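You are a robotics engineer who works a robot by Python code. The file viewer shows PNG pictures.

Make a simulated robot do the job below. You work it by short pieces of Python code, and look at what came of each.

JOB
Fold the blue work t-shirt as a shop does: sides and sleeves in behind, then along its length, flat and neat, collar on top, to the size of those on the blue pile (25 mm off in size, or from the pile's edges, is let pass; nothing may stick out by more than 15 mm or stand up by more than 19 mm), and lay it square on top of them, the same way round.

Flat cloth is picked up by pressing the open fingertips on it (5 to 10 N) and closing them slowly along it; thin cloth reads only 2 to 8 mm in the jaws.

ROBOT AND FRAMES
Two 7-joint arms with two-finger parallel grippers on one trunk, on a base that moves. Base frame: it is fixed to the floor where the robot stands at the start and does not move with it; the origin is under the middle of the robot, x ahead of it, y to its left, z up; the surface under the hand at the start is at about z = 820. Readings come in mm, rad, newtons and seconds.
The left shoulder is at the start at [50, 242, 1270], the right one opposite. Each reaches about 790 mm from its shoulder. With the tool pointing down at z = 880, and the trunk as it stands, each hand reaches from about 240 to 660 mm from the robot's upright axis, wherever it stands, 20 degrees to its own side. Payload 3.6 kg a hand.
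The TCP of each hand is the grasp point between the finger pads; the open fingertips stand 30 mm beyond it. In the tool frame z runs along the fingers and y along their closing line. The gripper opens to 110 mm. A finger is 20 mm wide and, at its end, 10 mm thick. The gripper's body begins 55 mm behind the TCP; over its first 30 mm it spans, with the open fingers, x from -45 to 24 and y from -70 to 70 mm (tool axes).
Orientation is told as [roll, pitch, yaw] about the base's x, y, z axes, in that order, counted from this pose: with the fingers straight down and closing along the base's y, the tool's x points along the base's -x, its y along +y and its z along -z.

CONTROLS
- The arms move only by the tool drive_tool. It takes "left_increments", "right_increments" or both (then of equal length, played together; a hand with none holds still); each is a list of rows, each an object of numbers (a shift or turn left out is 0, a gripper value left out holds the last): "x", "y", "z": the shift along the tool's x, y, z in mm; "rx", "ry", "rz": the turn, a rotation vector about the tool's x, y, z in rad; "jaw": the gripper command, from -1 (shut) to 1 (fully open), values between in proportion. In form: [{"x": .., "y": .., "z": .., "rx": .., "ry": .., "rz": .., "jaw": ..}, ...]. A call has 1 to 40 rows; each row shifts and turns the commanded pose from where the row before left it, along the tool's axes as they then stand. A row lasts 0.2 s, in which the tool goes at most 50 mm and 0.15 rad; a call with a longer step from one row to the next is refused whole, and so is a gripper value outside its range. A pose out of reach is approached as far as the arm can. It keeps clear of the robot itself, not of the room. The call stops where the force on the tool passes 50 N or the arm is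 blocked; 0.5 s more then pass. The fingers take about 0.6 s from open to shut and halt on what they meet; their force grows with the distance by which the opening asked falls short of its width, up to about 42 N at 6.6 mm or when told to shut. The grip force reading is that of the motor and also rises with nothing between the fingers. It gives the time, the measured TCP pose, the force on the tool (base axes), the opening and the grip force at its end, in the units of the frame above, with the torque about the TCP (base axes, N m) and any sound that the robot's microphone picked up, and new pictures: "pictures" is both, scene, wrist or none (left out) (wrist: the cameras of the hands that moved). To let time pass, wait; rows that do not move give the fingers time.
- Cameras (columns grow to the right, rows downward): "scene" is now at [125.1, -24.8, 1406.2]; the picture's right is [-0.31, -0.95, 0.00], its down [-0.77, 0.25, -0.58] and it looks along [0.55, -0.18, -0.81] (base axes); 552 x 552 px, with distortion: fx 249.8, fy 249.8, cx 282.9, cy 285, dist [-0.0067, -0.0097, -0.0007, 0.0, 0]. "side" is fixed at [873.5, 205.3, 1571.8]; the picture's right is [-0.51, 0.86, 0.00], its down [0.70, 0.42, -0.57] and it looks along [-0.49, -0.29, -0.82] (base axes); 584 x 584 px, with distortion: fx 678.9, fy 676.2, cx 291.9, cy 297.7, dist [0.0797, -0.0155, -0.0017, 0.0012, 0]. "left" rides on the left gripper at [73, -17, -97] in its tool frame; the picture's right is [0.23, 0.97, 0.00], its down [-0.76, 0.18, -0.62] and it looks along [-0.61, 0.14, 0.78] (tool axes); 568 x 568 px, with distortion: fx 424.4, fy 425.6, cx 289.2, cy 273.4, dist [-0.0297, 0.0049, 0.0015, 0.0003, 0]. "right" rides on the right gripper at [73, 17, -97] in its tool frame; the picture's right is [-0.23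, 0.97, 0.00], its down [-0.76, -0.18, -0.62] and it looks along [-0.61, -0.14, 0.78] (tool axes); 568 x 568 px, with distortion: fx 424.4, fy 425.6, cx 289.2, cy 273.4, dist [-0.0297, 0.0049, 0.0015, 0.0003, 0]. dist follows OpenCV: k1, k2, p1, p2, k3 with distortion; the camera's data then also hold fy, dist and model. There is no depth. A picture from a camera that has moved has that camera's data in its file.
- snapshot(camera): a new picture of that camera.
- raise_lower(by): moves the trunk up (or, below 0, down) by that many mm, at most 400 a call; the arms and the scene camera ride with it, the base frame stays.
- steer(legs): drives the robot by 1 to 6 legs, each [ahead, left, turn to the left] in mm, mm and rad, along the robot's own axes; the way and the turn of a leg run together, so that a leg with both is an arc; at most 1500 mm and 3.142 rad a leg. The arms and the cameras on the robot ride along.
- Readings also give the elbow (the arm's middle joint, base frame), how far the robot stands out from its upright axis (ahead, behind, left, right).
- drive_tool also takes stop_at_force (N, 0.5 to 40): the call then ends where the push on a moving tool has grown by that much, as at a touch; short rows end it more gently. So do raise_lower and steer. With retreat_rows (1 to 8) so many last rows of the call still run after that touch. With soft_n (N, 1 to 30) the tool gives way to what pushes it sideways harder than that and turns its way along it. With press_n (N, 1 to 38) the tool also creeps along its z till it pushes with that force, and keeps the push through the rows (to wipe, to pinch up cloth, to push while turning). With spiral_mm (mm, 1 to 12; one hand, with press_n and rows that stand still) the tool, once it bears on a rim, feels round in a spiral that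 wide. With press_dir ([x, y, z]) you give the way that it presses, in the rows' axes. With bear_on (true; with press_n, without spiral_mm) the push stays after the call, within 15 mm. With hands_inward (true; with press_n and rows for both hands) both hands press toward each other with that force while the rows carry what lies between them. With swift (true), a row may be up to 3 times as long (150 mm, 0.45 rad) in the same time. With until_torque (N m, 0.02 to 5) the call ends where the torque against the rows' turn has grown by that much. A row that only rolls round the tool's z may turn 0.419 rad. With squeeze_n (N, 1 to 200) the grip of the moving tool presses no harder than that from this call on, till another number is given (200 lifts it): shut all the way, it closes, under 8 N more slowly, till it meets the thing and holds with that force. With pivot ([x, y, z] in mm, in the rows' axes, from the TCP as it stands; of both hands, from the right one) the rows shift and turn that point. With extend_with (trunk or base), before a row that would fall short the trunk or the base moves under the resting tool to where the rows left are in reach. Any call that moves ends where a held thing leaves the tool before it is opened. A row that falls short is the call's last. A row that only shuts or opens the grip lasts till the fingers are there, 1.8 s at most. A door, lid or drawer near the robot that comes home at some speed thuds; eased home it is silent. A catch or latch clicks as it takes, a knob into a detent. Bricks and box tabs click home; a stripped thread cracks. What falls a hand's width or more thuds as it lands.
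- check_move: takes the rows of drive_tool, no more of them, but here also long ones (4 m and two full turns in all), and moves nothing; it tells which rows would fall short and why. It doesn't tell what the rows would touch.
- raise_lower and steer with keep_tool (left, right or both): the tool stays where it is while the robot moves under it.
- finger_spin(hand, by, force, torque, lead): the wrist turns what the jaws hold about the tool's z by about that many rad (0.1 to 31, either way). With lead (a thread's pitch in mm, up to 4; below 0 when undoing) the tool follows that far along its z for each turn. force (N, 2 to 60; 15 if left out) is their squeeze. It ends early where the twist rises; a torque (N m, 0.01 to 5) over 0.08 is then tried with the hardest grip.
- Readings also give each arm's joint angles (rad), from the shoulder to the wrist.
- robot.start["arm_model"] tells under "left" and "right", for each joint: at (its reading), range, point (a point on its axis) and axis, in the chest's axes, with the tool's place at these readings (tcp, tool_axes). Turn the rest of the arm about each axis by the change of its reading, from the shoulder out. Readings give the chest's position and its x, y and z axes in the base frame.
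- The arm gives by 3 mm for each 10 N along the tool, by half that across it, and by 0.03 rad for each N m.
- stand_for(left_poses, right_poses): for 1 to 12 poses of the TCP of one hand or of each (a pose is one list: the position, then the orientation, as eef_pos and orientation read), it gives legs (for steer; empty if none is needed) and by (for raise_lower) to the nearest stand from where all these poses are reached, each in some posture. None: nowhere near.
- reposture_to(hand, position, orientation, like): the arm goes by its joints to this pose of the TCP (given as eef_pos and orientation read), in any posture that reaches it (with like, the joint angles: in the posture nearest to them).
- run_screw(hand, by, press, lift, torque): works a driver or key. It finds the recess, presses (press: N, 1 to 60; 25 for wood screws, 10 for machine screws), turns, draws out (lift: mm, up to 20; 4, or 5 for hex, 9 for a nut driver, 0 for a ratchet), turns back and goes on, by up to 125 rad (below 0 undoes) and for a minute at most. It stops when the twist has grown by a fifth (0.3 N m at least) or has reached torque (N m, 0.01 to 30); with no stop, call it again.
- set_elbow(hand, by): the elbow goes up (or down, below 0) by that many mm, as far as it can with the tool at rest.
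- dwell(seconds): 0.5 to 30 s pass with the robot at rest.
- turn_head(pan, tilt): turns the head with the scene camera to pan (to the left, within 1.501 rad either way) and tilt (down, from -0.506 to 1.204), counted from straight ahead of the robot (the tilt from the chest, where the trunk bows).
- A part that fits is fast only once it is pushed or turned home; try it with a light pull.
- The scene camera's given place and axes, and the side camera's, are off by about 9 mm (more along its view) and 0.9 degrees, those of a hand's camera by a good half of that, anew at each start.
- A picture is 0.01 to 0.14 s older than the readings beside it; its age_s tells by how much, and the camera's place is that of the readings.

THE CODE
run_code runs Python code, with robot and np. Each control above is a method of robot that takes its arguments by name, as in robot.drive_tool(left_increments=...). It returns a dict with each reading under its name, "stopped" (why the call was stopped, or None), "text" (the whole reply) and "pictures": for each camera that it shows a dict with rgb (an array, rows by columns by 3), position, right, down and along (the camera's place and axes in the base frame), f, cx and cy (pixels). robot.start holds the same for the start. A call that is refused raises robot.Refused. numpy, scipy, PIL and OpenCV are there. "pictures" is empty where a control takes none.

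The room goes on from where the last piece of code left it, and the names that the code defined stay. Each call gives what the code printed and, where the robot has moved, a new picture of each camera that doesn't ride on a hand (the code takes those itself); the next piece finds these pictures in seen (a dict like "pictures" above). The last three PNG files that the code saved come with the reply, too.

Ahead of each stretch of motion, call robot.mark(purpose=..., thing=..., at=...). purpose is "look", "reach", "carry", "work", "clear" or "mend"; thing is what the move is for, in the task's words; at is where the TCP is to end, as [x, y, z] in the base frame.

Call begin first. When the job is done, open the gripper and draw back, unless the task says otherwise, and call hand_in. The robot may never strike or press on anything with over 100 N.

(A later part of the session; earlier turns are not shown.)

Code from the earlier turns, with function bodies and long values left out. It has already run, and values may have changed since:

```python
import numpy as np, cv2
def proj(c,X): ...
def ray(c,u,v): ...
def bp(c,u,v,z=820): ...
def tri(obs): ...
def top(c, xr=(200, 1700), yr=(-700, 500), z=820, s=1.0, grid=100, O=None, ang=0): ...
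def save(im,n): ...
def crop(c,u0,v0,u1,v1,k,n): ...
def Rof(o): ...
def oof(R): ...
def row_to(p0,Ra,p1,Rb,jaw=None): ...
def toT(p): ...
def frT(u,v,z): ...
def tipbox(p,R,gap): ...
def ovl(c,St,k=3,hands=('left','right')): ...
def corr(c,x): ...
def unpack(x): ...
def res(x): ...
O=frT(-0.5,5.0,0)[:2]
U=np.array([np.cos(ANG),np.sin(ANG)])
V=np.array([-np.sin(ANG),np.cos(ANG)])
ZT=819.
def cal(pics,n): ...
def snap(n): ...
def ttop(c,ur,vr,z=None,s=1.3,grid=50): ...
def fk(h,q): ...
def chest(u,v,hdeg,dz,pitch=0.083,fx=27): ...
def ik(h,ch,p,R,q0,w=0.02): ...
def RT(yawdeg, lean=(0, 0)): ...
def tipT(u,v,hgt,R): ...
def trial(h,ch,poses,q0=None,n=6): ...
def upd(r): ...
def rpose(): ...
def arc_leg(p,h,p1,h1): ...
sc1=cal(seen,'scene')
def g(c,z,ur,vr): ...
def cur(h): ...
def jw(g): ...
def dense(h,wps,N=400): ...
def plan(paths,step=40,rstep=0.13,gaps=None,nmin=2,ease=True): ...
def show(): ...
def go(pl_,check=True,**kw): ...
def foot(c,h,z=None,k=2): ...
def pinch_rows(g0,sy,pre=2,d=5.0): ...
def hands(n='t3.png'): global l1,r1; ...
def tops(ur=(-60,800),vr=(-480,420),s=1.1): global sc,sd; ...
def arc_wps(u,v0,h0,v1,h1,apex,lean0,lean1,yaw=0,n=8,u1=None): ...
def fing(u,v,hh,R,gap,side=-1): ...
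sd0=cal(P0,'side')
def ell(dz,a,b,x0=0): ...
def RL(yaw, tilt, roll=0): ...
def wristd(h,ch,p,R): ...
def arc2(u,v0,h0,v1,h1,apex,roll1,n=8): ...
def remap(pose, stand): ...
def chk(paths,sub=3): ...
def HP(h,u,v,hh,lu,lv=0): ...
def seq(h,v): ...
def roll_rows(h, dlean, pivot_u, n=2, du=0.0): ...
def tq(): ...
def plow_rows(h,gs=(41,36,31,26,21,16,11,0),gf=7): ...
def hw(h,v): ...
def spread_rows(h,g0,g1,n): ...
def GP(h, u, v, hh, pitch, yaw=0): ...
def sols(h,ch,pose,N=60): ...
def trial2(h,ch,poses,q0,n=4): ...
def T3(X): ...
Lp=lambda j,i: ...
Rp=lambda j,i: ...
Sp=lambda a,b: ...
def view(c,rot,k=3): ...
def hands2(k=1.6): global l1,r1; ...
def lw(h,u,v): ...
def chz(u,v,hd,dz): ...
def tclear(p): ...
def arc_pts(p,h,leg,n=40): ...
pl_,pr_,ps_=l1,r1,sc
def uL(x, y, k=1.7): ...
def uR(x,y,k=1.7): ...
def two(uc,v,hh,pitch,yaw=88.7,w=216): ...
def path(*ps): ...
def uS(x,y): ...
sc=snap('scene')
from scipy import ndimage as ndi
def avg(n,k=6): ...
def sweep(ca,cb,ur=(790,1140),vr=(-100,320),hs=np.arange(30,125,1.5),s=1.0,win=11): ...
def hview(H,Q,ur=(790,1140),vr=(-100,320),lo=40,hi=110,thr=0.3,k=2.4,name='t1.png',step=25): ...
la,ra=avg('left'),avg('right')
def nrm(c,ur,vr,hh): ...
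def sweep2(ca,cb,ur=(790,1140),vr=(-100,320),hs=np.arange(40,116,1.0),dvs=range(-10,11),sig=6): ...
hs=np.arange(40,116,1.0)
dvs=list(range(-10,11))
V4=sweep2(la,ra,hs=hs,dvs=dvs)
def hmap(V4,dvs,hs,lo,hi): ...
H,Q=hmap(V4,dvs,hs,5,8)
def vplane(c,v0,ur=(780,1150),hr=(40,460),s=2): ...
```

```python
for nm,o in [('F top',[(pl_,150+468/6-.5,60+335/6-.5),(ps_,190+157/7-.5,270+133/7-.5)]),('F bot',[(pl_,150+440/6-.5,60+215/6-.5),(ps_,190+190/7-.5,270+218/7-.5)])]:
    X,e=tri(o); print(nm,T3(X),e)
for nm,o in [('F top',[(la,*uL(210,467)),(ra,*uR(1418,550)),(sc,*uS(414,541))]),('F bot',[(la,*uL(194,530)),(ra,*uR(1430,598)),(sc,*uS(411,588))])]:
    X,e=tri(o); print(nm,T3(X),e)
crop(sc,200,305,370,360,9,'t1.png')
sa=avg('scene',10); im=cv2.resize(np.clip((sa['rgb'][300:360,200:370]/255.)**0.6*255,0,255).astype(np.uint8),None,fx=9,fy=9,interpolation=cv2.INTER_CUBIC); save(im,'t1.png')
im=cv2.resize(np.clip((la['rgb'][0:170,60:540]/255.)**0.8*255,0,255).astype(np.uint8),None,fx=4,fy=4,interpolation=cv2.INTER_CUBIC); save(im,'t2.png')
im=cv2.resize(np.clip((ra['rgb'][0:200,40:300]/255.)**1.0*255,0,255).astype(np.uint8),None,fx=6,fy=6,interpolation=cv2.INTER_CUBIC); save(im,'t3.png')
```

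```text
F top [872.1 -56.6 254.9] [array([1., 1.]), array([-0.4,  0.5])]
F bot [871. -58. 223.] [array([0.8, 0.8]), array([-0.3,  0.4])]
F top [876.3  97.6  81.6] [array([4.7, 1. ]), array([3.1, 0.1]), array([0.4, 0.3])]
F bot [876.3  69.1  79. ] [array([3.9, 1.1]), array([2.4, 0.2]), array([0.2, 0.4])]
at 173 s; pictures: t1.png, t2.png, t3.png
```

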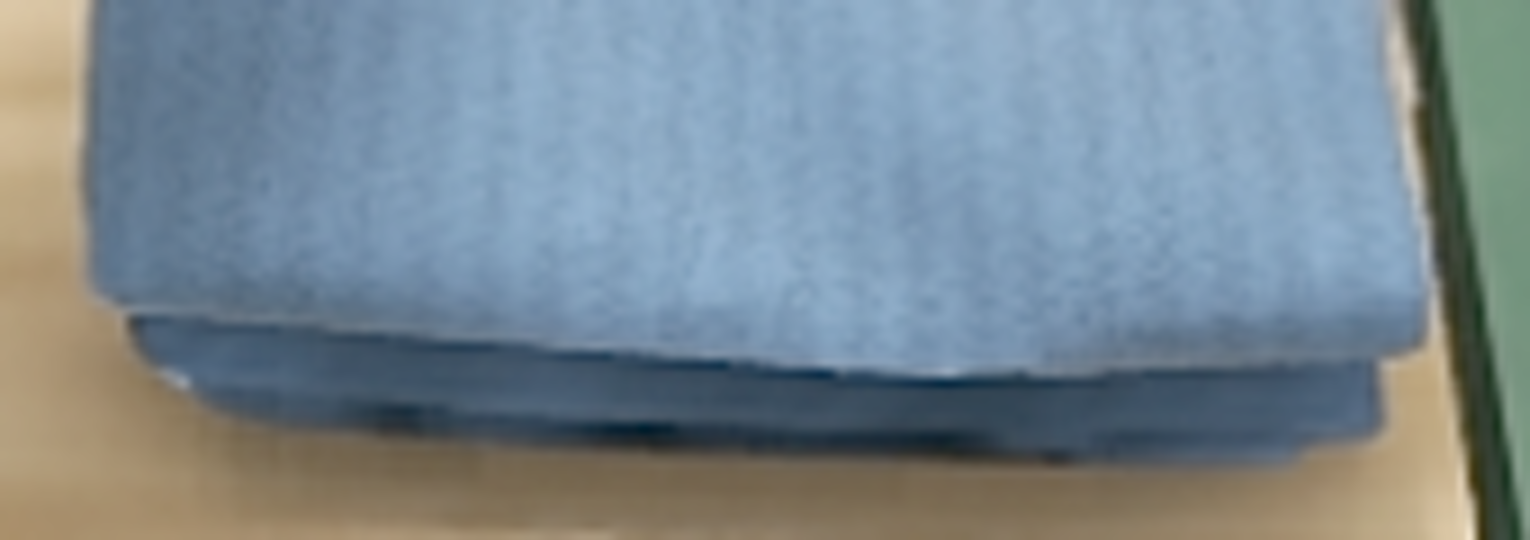

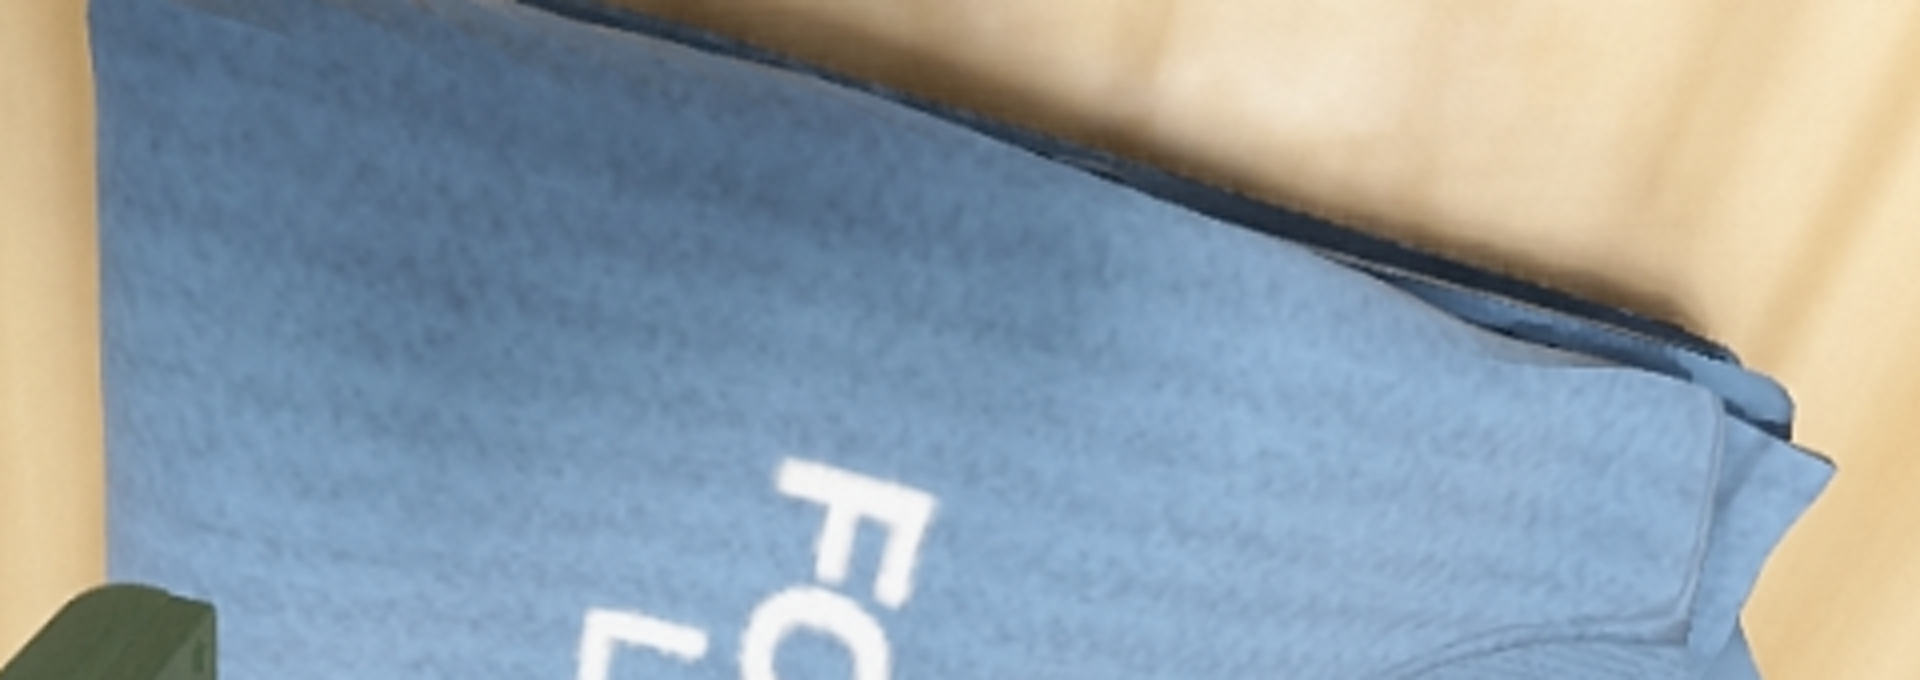

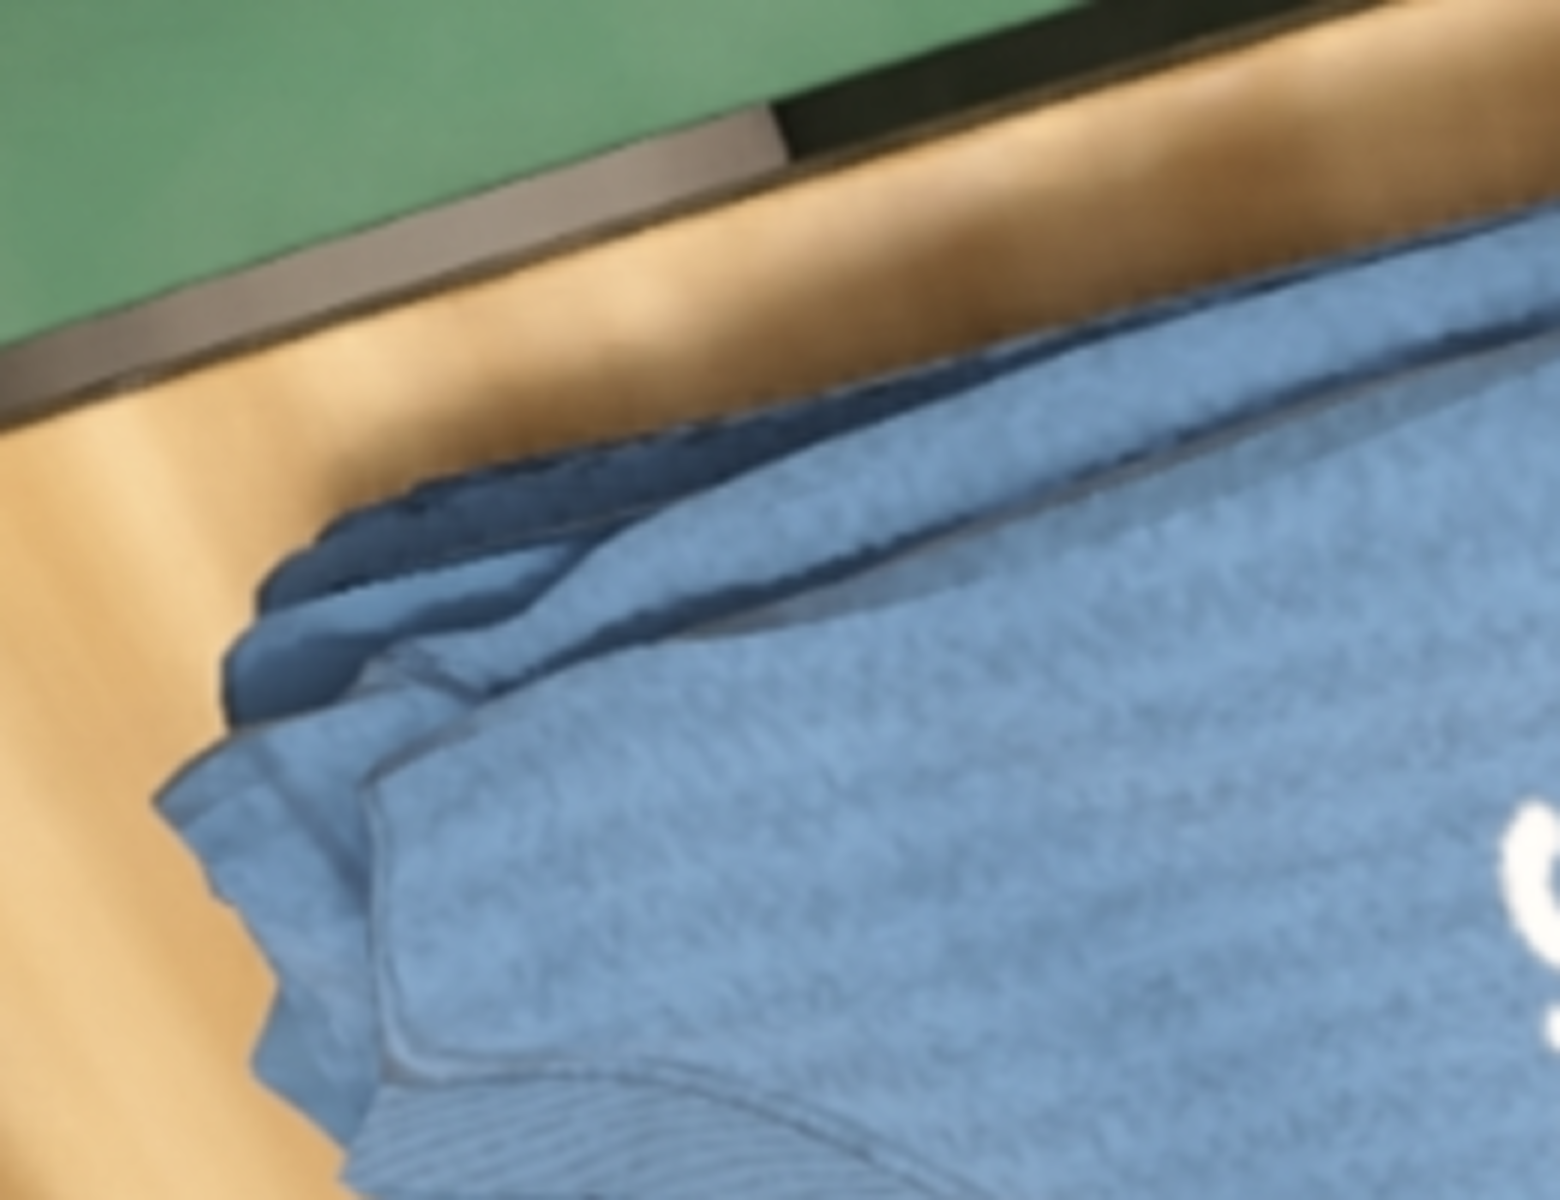

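```python
def DN(u,v,hh,yaw=88.7): 
    R=RT(yaw); return (tipT(u,v,hh,R),R)
P=dict(left=[GP('left',850,170,170,0,88.7),GP('left',862,206,84,0,88.7)],right=[DN(985,-10,185,130),DN(890,-34,100)])
pl=plan(P,step=35,gaps=dict(left=25,right=70))
print(robot.check_move(**pl)['text'])
print(chk(dict(left=P['left']+[GP('left',862,206,62,0,88.7),GP('left',862,236,62,0,88.7)],right=P['right']+[DN(890,-34,62),DN(890,-34,62)])))
```

```text
every row is in reach
every row is in reach
at 173 s; pictures: scene, side
```

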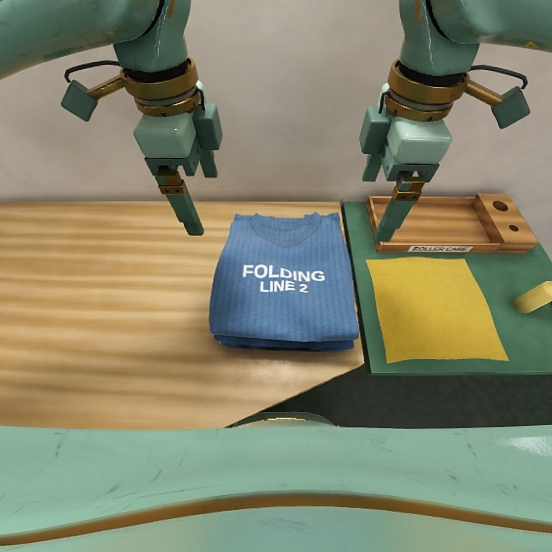

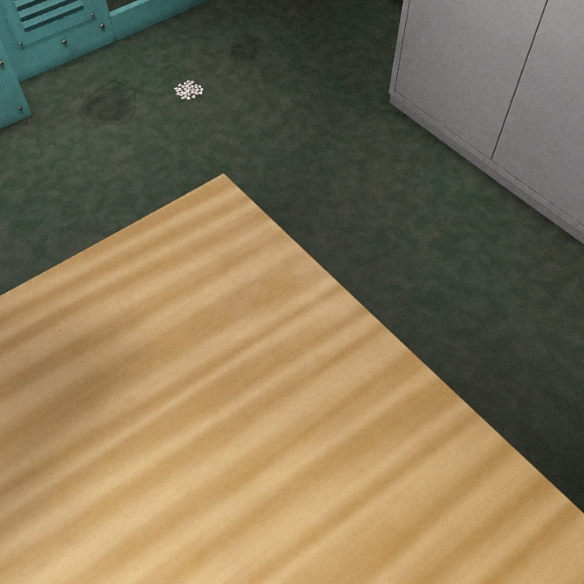

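```python
def L3(x): return [float(a) for a in x]
robot.mark(purpose='reach',thing='fold and left shoulder of the blue work t-shirt',at=L3(DN(890,-34,66)[0]))
r=go(pl)
pre=(snap('scene'),snap('left'),snap('right'))
robot.mark(purpose='work',thing='hold down the fold of the blue work t-shirt',at=L3(DN(890,-34,64)[0]))
r=go(plan(dict(right=[DN(890,-34,56)]),step=4,ease=False),stop_at_force=7)
sc=snap('scene'); l1=snap('left'); r1=snap('right')
save(np.hstack([cv2.resize(c['rgb'],None,fx=1.7,fy=1.7,interpolation=cv2.INTER_CUBIC) for c in (pre[2],r1)]),'t3.png')
save(np.hstack([np.rot90(cv2.resize(c['rgb'],None,fx=1.7,fy=1.7,interpolation=cv2.INTER_CUBIC),1) for c in (pre[1],l1)]).copy(),'t2.png')
```

```text
left tip [861.8 206. ] h 84.3 F [-0.2, -0.1, 0.0] gap 24.7 grip 0.0 q [ 1.36  0.3  -1.39  1.22  1.85 -1.87 -0.1 ] elb [656.   2.] 1140.1
right tip [890.6 -34.7] h 100.1 F [0.0, -0.1, 0.0] gap 70.1 grip 0.1 q [ 1.86 -0.11 -2.01  1.83  1.99 -1.27  2.27] elb [1142.   19.] 1273.0
stopped None t 176.3
["left joints allow a turn about the tool's z of: [2.967, -3.142]", "right joints allow a turn about the tool's z of: [1.047, -5.585]"]
left tip [861.7 205.9] h 84.5 F [-0.3, 0.0, 0.1] gap 24.7 grip 0.0 q [ 1.36  0.3  -1.39  1.23  1.85 -1.87 -0.1 ] elb [655.   2.] 1139.8
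right tip [889.1 -32.3] h 67.2 F [0.5, -0.4, 3.8] gap 69.8 grip 0.1 q [ 1.78 -0.13 -2.06  1.78  1.91 -1.23  2.26] elb [1137.   20.] 1247.8
stopped stopped in row 12 (right hand): the force on the tool changed by as much as was asked; the commanded pose now lies on the row's line, as far along as the tool got t 179.2
["right joints allow a turn about the tool's z of: [1.047, -5.411]", "stopped in row 12 (right hand): the force on the tool changed by as much as was asked; the commanded pose now lies on the row's line, as far along as the tool got"]
at 179 s; pictures: scene, side, t3.png, t2.png
```

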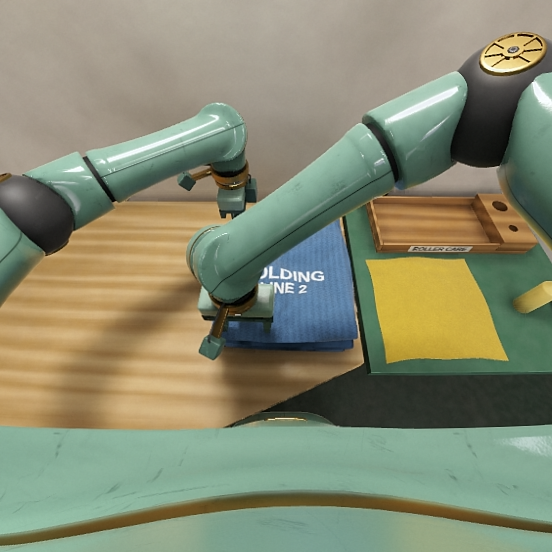

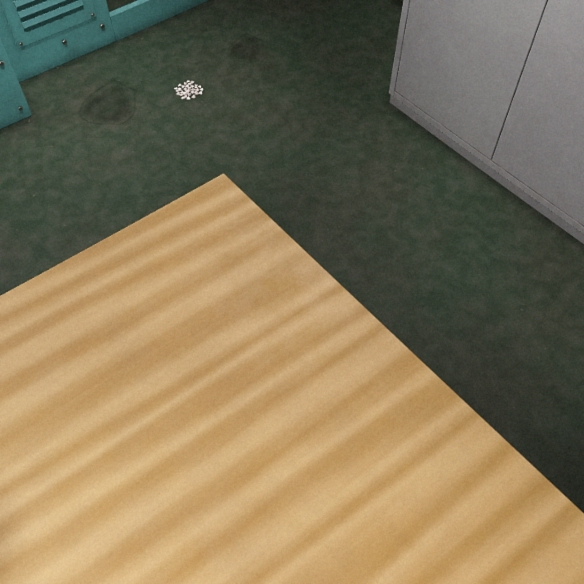

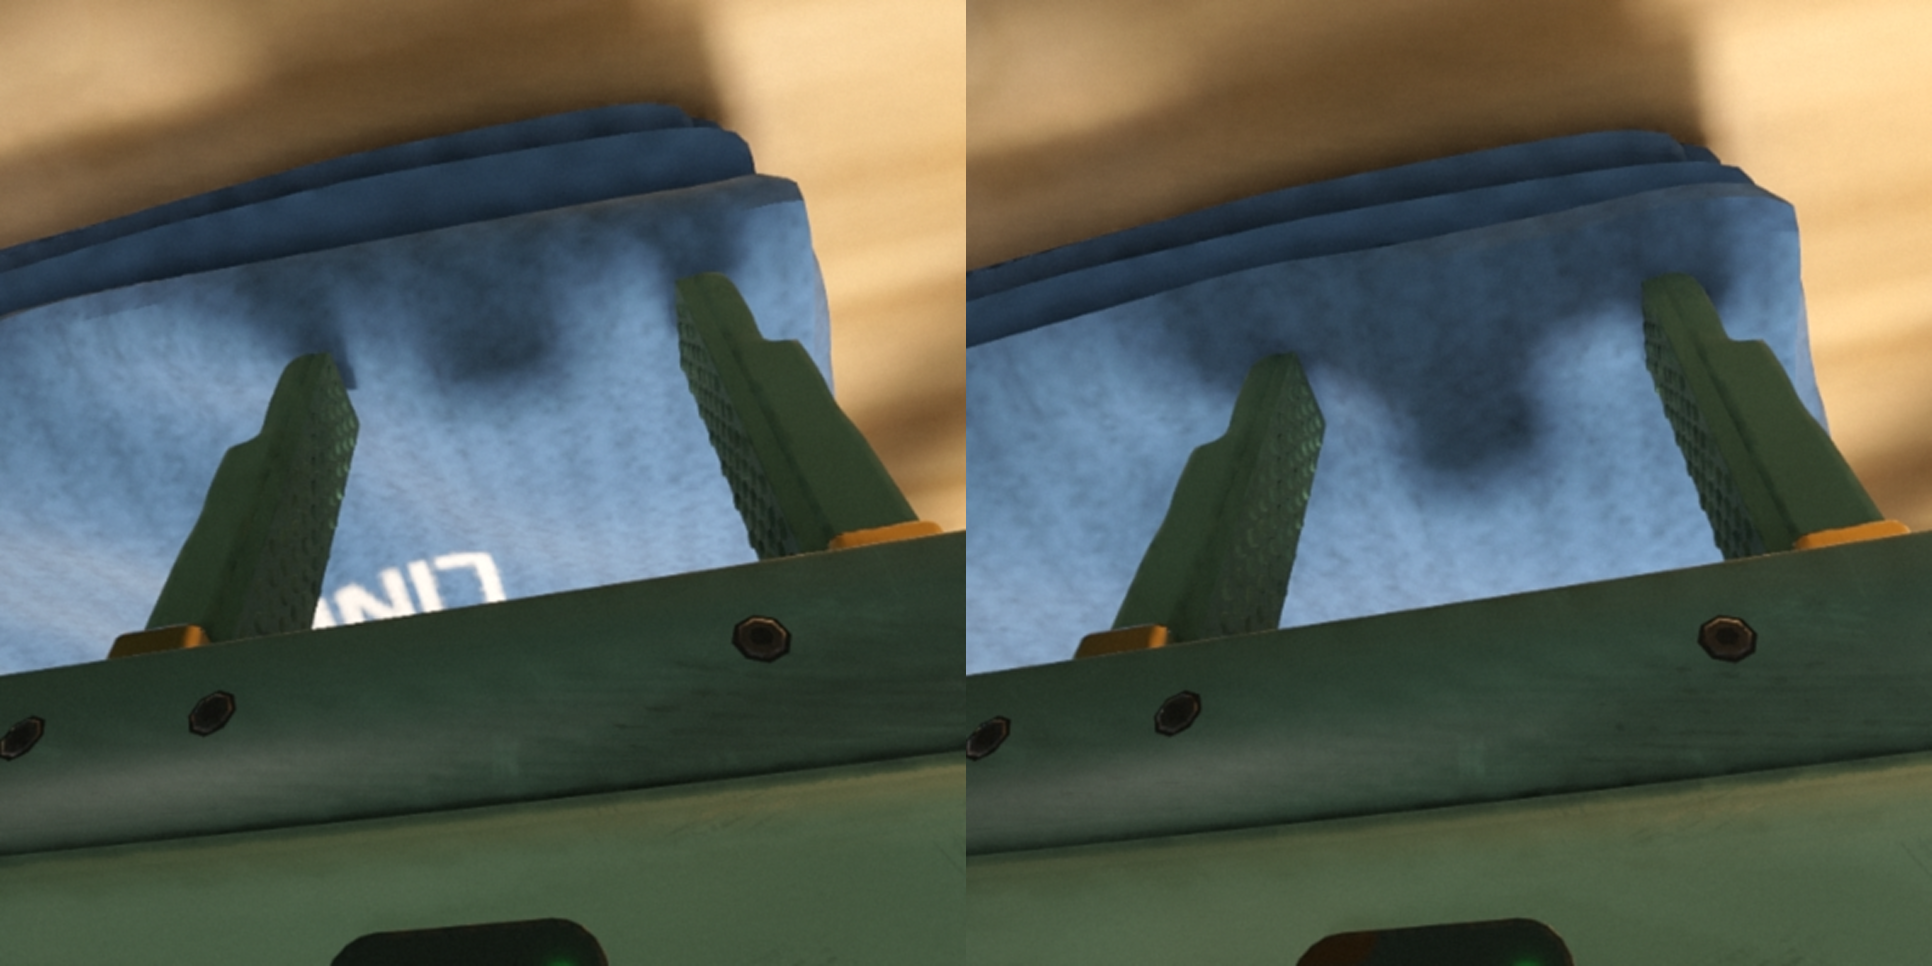

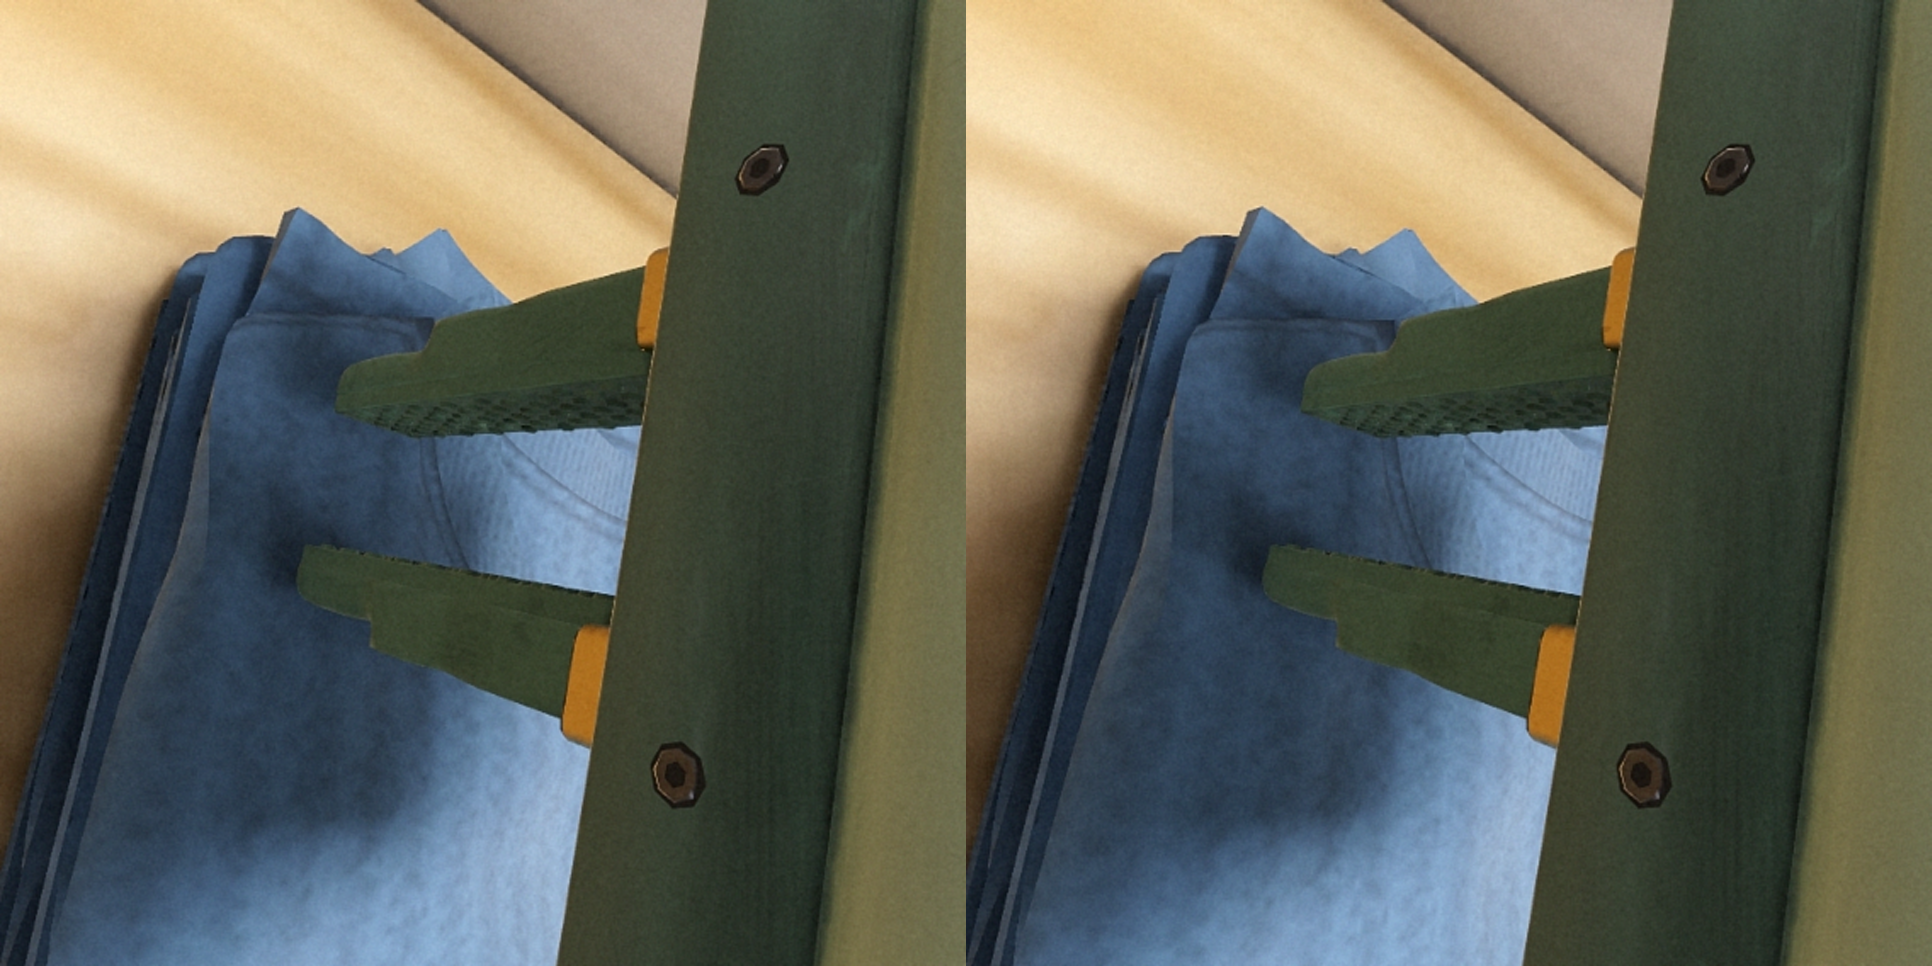

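```python
robot.mark(purpose='work',thing='smooth the left shoulder of the blue work t-shirt toward the wall',at=L3(GP('left',862,232,66,0,88.7)[0]))
r=upd(robot.drive_tool(right_increments=[dict(z=1.0),dict(z=0.8),dict(z=0)],left_increments=[dict(z=5),dict(z=5),dict(z=2)])); show()
r=go(dict(left_increments=[dict(z=2)]*6),check=False,stop_at_force=3.5)
r=upd(robot.dwell(seconds=0.5)); show()
l0=snap('left')
save(np.rot90(cv2.resize(l0['rgb'],None,fx=1.7,fy=1.7,interpolation=cv2.INTER_CUBIC),1).copy(),'t2.png')
```

```text
left tip [861.1 206.7] h 72.7 F [-0.3, -0.3, 0.5] gap 25.0 grip 0.3 q [ 1.34  0.29 -1.39  1.2   1.82 -1.85 -0.12] elb [658.   1.] 1134.0
right tip [889.  -32.5] h 66.6 F [1.1, 0.7, 6.2] gap 69.8 grip 0.1 q [ 1.78 -0.14 -2.07  1.78  1.91 -1.24  2.26] elb [1136.   20.] 1248.9
stopped None t 180.3
left tip [861.7 206.2] h 68.9 F [-0.7, -0.3, 2.7] gap 25.0 grip 0.5 q [ 1.34  0.29 -1.39  1.2   1.81 -1.84 -0.13] elb [659.   0.] 1132.0
right tip [889.  -32.3] h 67.4 F [0.7, -0.1, 3.5] gap 69.8 grip 0.1 q [ 1.79 -0.13 -2.06  1.78  1.91 -1.23  2.27] elb [1136.   20.] 1248.9
stopped stopped in row 4 (left hand): the force on the tool changed by as much as was asked; the commanded pose now lies on the row's line, as far along as the tool got t 181.6
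["left joints allow a turn about the tool's z of: [2.793, -3.142]", "stopped in row 4 (left hand): the force on the tool changed by as much as was asked; the commanded pose now lies on the row's line, as far along as the tool got"]
left tip [861.8 206.3] h 68.8 F [-0.8, -0.4, 2.8] gap 25.0 grip 0.5 q [ 1.34  0.29 -1.39  1.2   1.81 -1.84 -0.13] elb [659.   0.] 1132.0
right tip [889.  -32.3] h 67.4 F [0.6, -0.1, 3.6] gap 69.8 grip 0.0 q [ 1.79 -0.13 -2.06  1.78  1.91 -1.24  2.27] elb [1136.   20.] 1248.9
stopped None t 182.2
at 182 s; pictures: scene, side, t2.png
```

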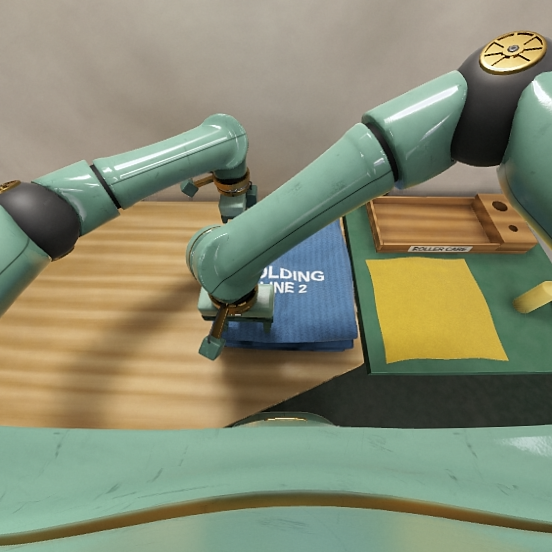

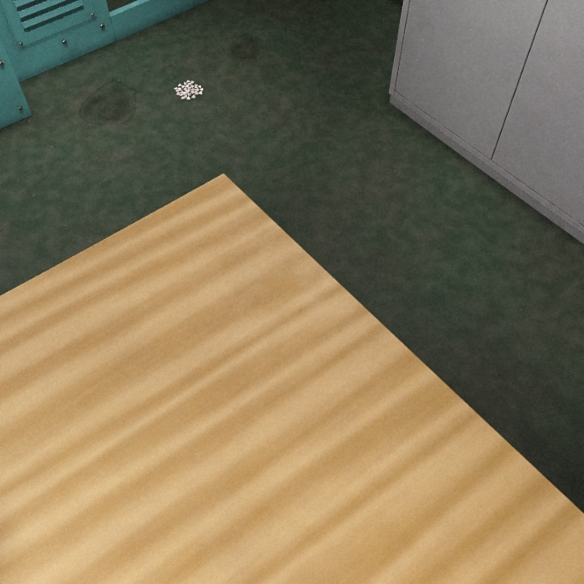

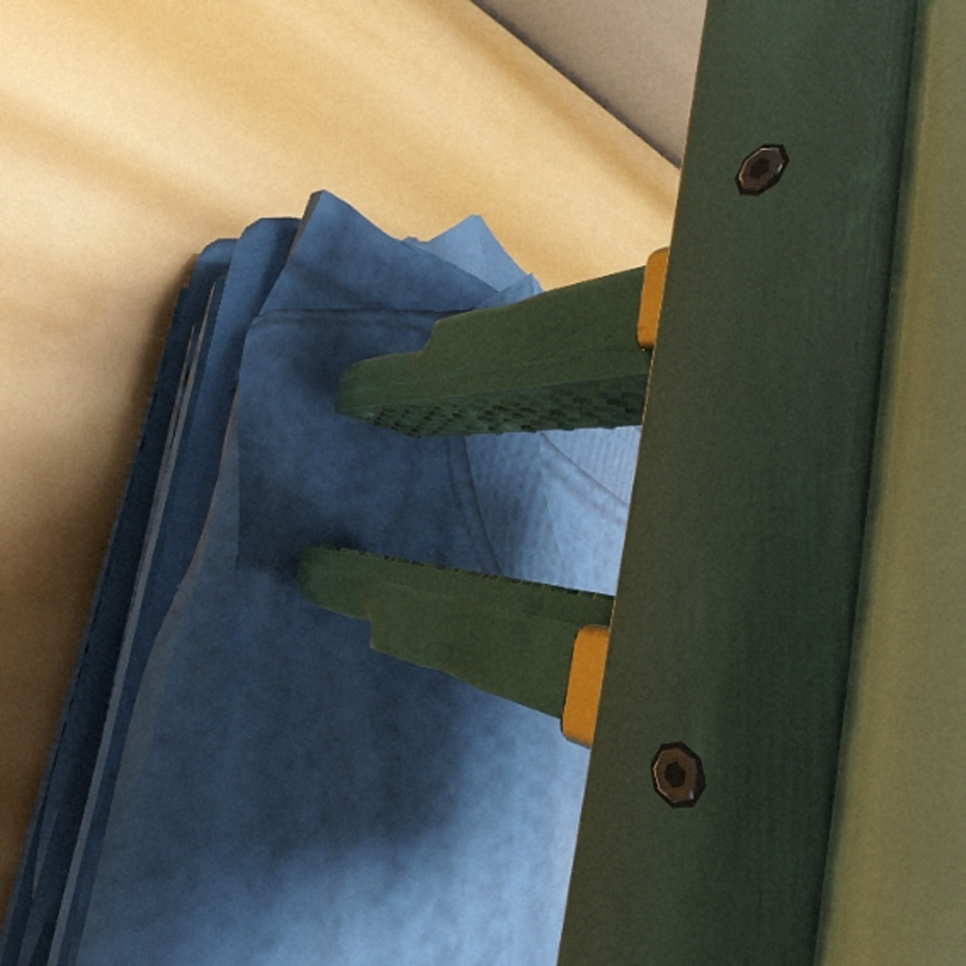

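```python
print((cur('left')[1][:,1]@V) if len(V)==3 else cur('left')[1][:2,1]@V)
Lr=[dict(z=0),dict(z=0.5)]+[dict(y=4,z=0.3) for _ in range(7)]+[dict(z=0)]*2
Rr=[dict(z=2),dict(z=1.5)]+[dict(z=0)]*9
r=go(dict(left_increments=Lr,right_increments=Rr),check=False)
l1=snap('left'); r1=snap('right'); sc=snap('scene')
save(np.hstack([np.rot90(cv2.resize(l1['rgb'],None,fx=1.7,fy=1.7,interpolation=cv2.INTER_CUBIC),1),cv2.resize(r1['rgb'],None,fx=1.7,fy=1.7,interpolation=cv2.INTER_CUBIC)]).copy(),'t2.png')
save(np.hstack([ttop(c,(800,960),(120,320),z=ZT+66,s=4,grid=25) for c in (l0,l1)]),'t1.png')
```

```text
0.9998690804838011
left tip [862.2 233.1] h 67.2 F [-1.6, -2.9, 4.4] gap 25.2 grip 1.1 q [ 1.35  0.2  -1.36  0.99  1.8  -1.82 -0.26] elb [686.   6.] 1134.9
right tip [888.9 -32.7] h 66.0 F [1.4, 0.7, 7.9] gap 69.8 grip 0.1 q [ 1.78 -0.13 -2.07  1.78  1.9  -1.23  2.27] elb [1136.   20.] 1247.9
stopped None t 184.4
["left joints allow a turn about the tool's z of: [2.618, -3.316]", "right joints allow a turn about the tool's z of: [1.047, -5.411]"]
at 185 s; pictures: scene, side, t2.png, t1.png
```

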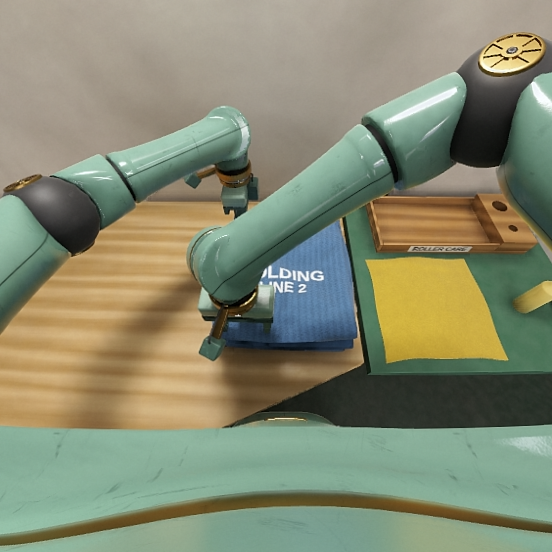

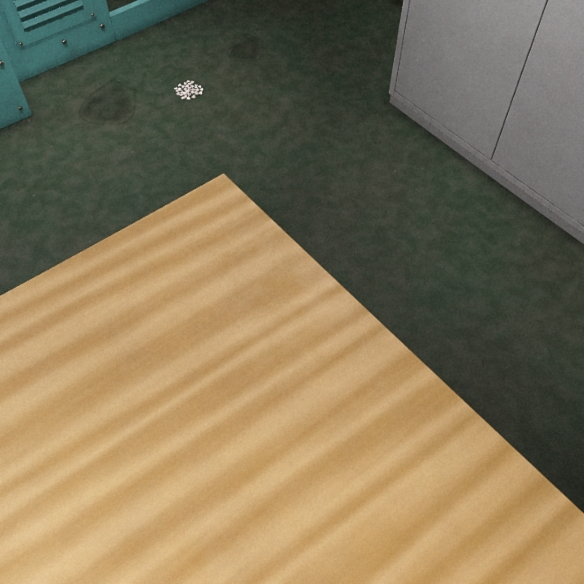

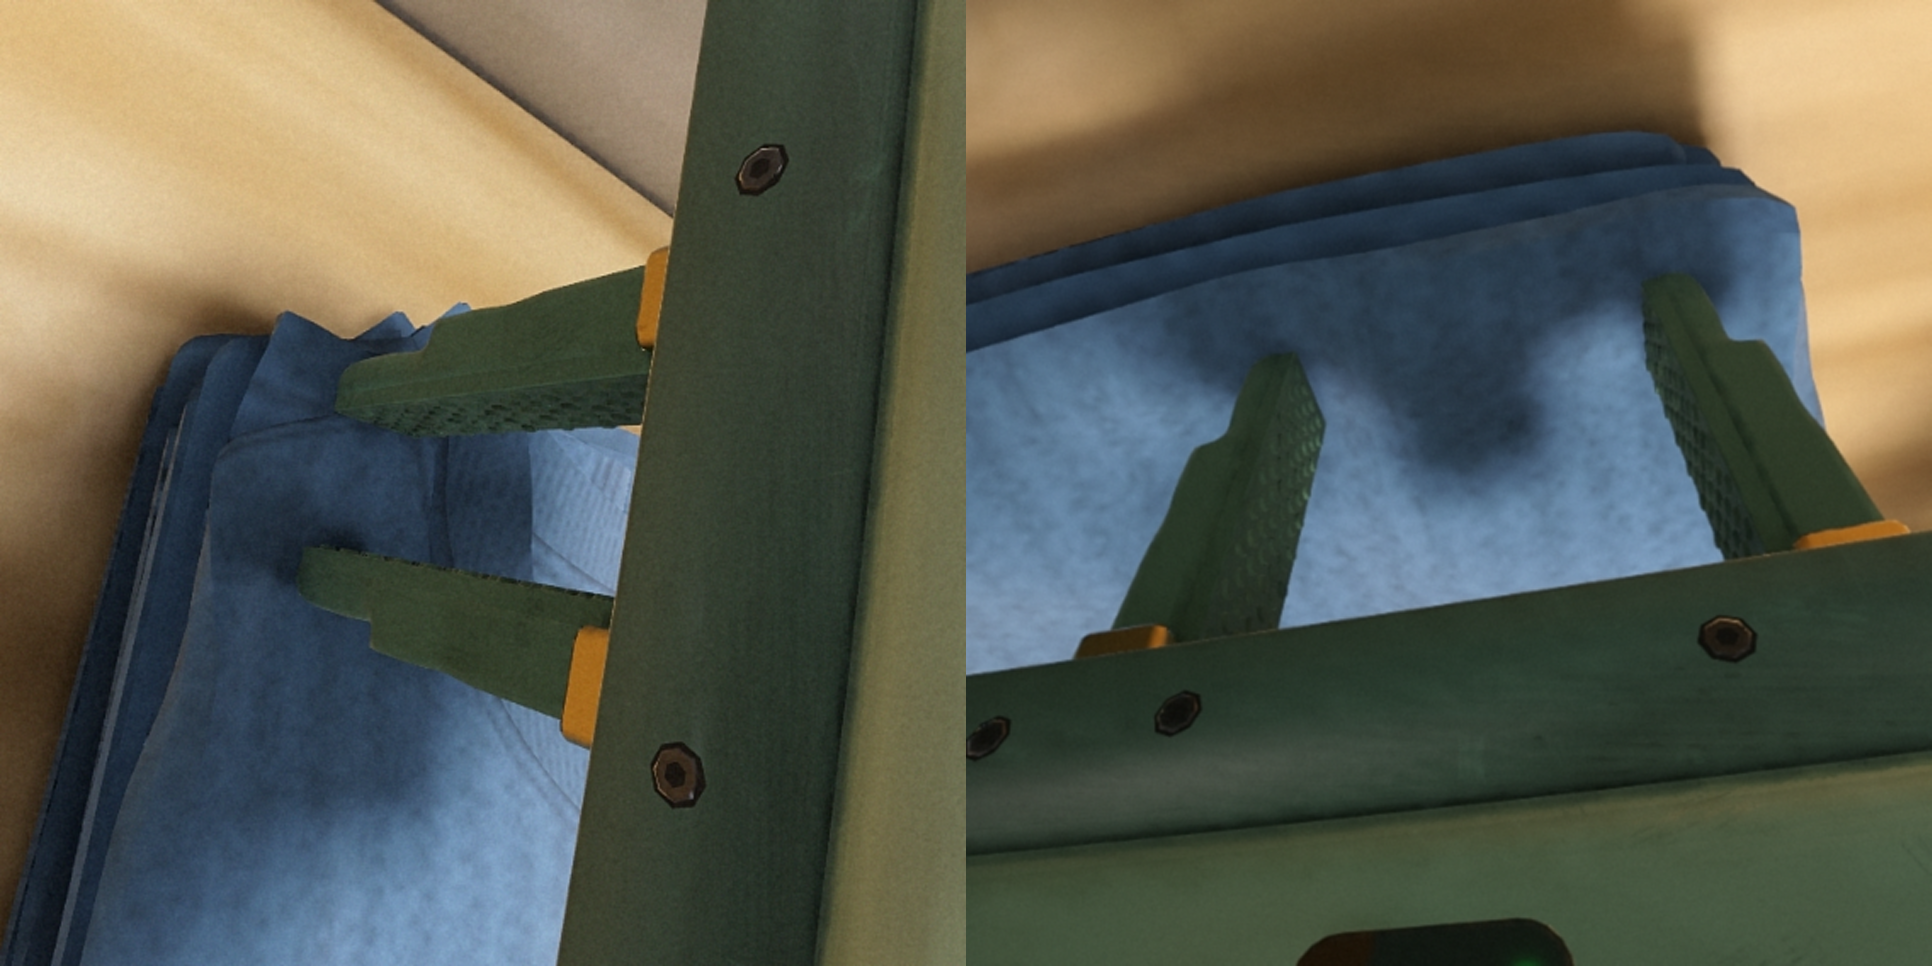

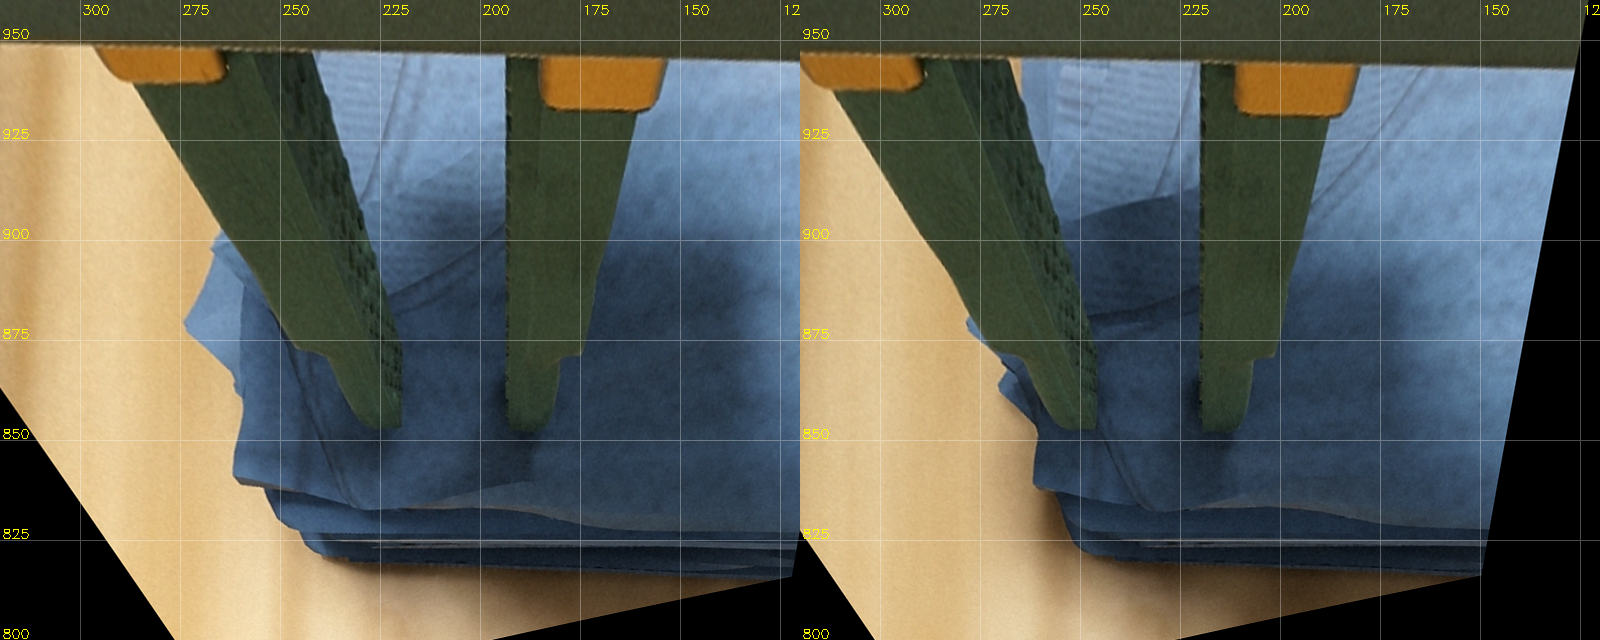

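```python
P=dict(left=[GP('left',862,230,84,0,88.7),GP('left',863,205,92,0,88.7),GP('left',864,186,88,0,88.7),GP('left',865,182,80,0,88.7)],
       right=[DN(892,-32,100),DN(1000,20,125,120),DN(1065,140,115,168),GP('right',1068,178,90,0,88.7)])
pl=plan(P,step=40,gaps=dict(left=3,right=3))
robot.mark(purpose='reach',thing='shoulders of the blue work t-shirt',at=L3(GP('right',1068,178,70,0,88.7)[0]))
r=go(pl)
sc=snap('scene'); hands2(1.7); s_a=sc
save(np.hstack([cv2.resize(sc['rgb'][130:400,140:430],None,fx=4,fy=4,interpolation=cv2.INTER_CUBIC)]),'t1.png')
```

```text
left tip [864.5 183. ] h 78.5 F [-0.2, 0.1, 0.1] gap 3.6 grip 0.0 q [ 1.34  0.34 -1.4   1.35  1.84 -1.88 -0.02] elb [642.  -3.] 1132.9
right tip [1067.5  178.8] h 87.7 F [-0.1, -0.1, -0.1] gap 3.1 grip 0.1 q [ 1.6   0.38 -1.78  1.41  2.   -1.58 -0.03] elb [1293.   15.] 1199.9
stopped None t 188.7
["left joints allow a turn about the tool's z of: [2.967, -3.142]", "right joints allow a turn about the tool's z of: [3.491, -3.142]"]
at 189 s; pictures: scene, side, t3.png, t1.png
```

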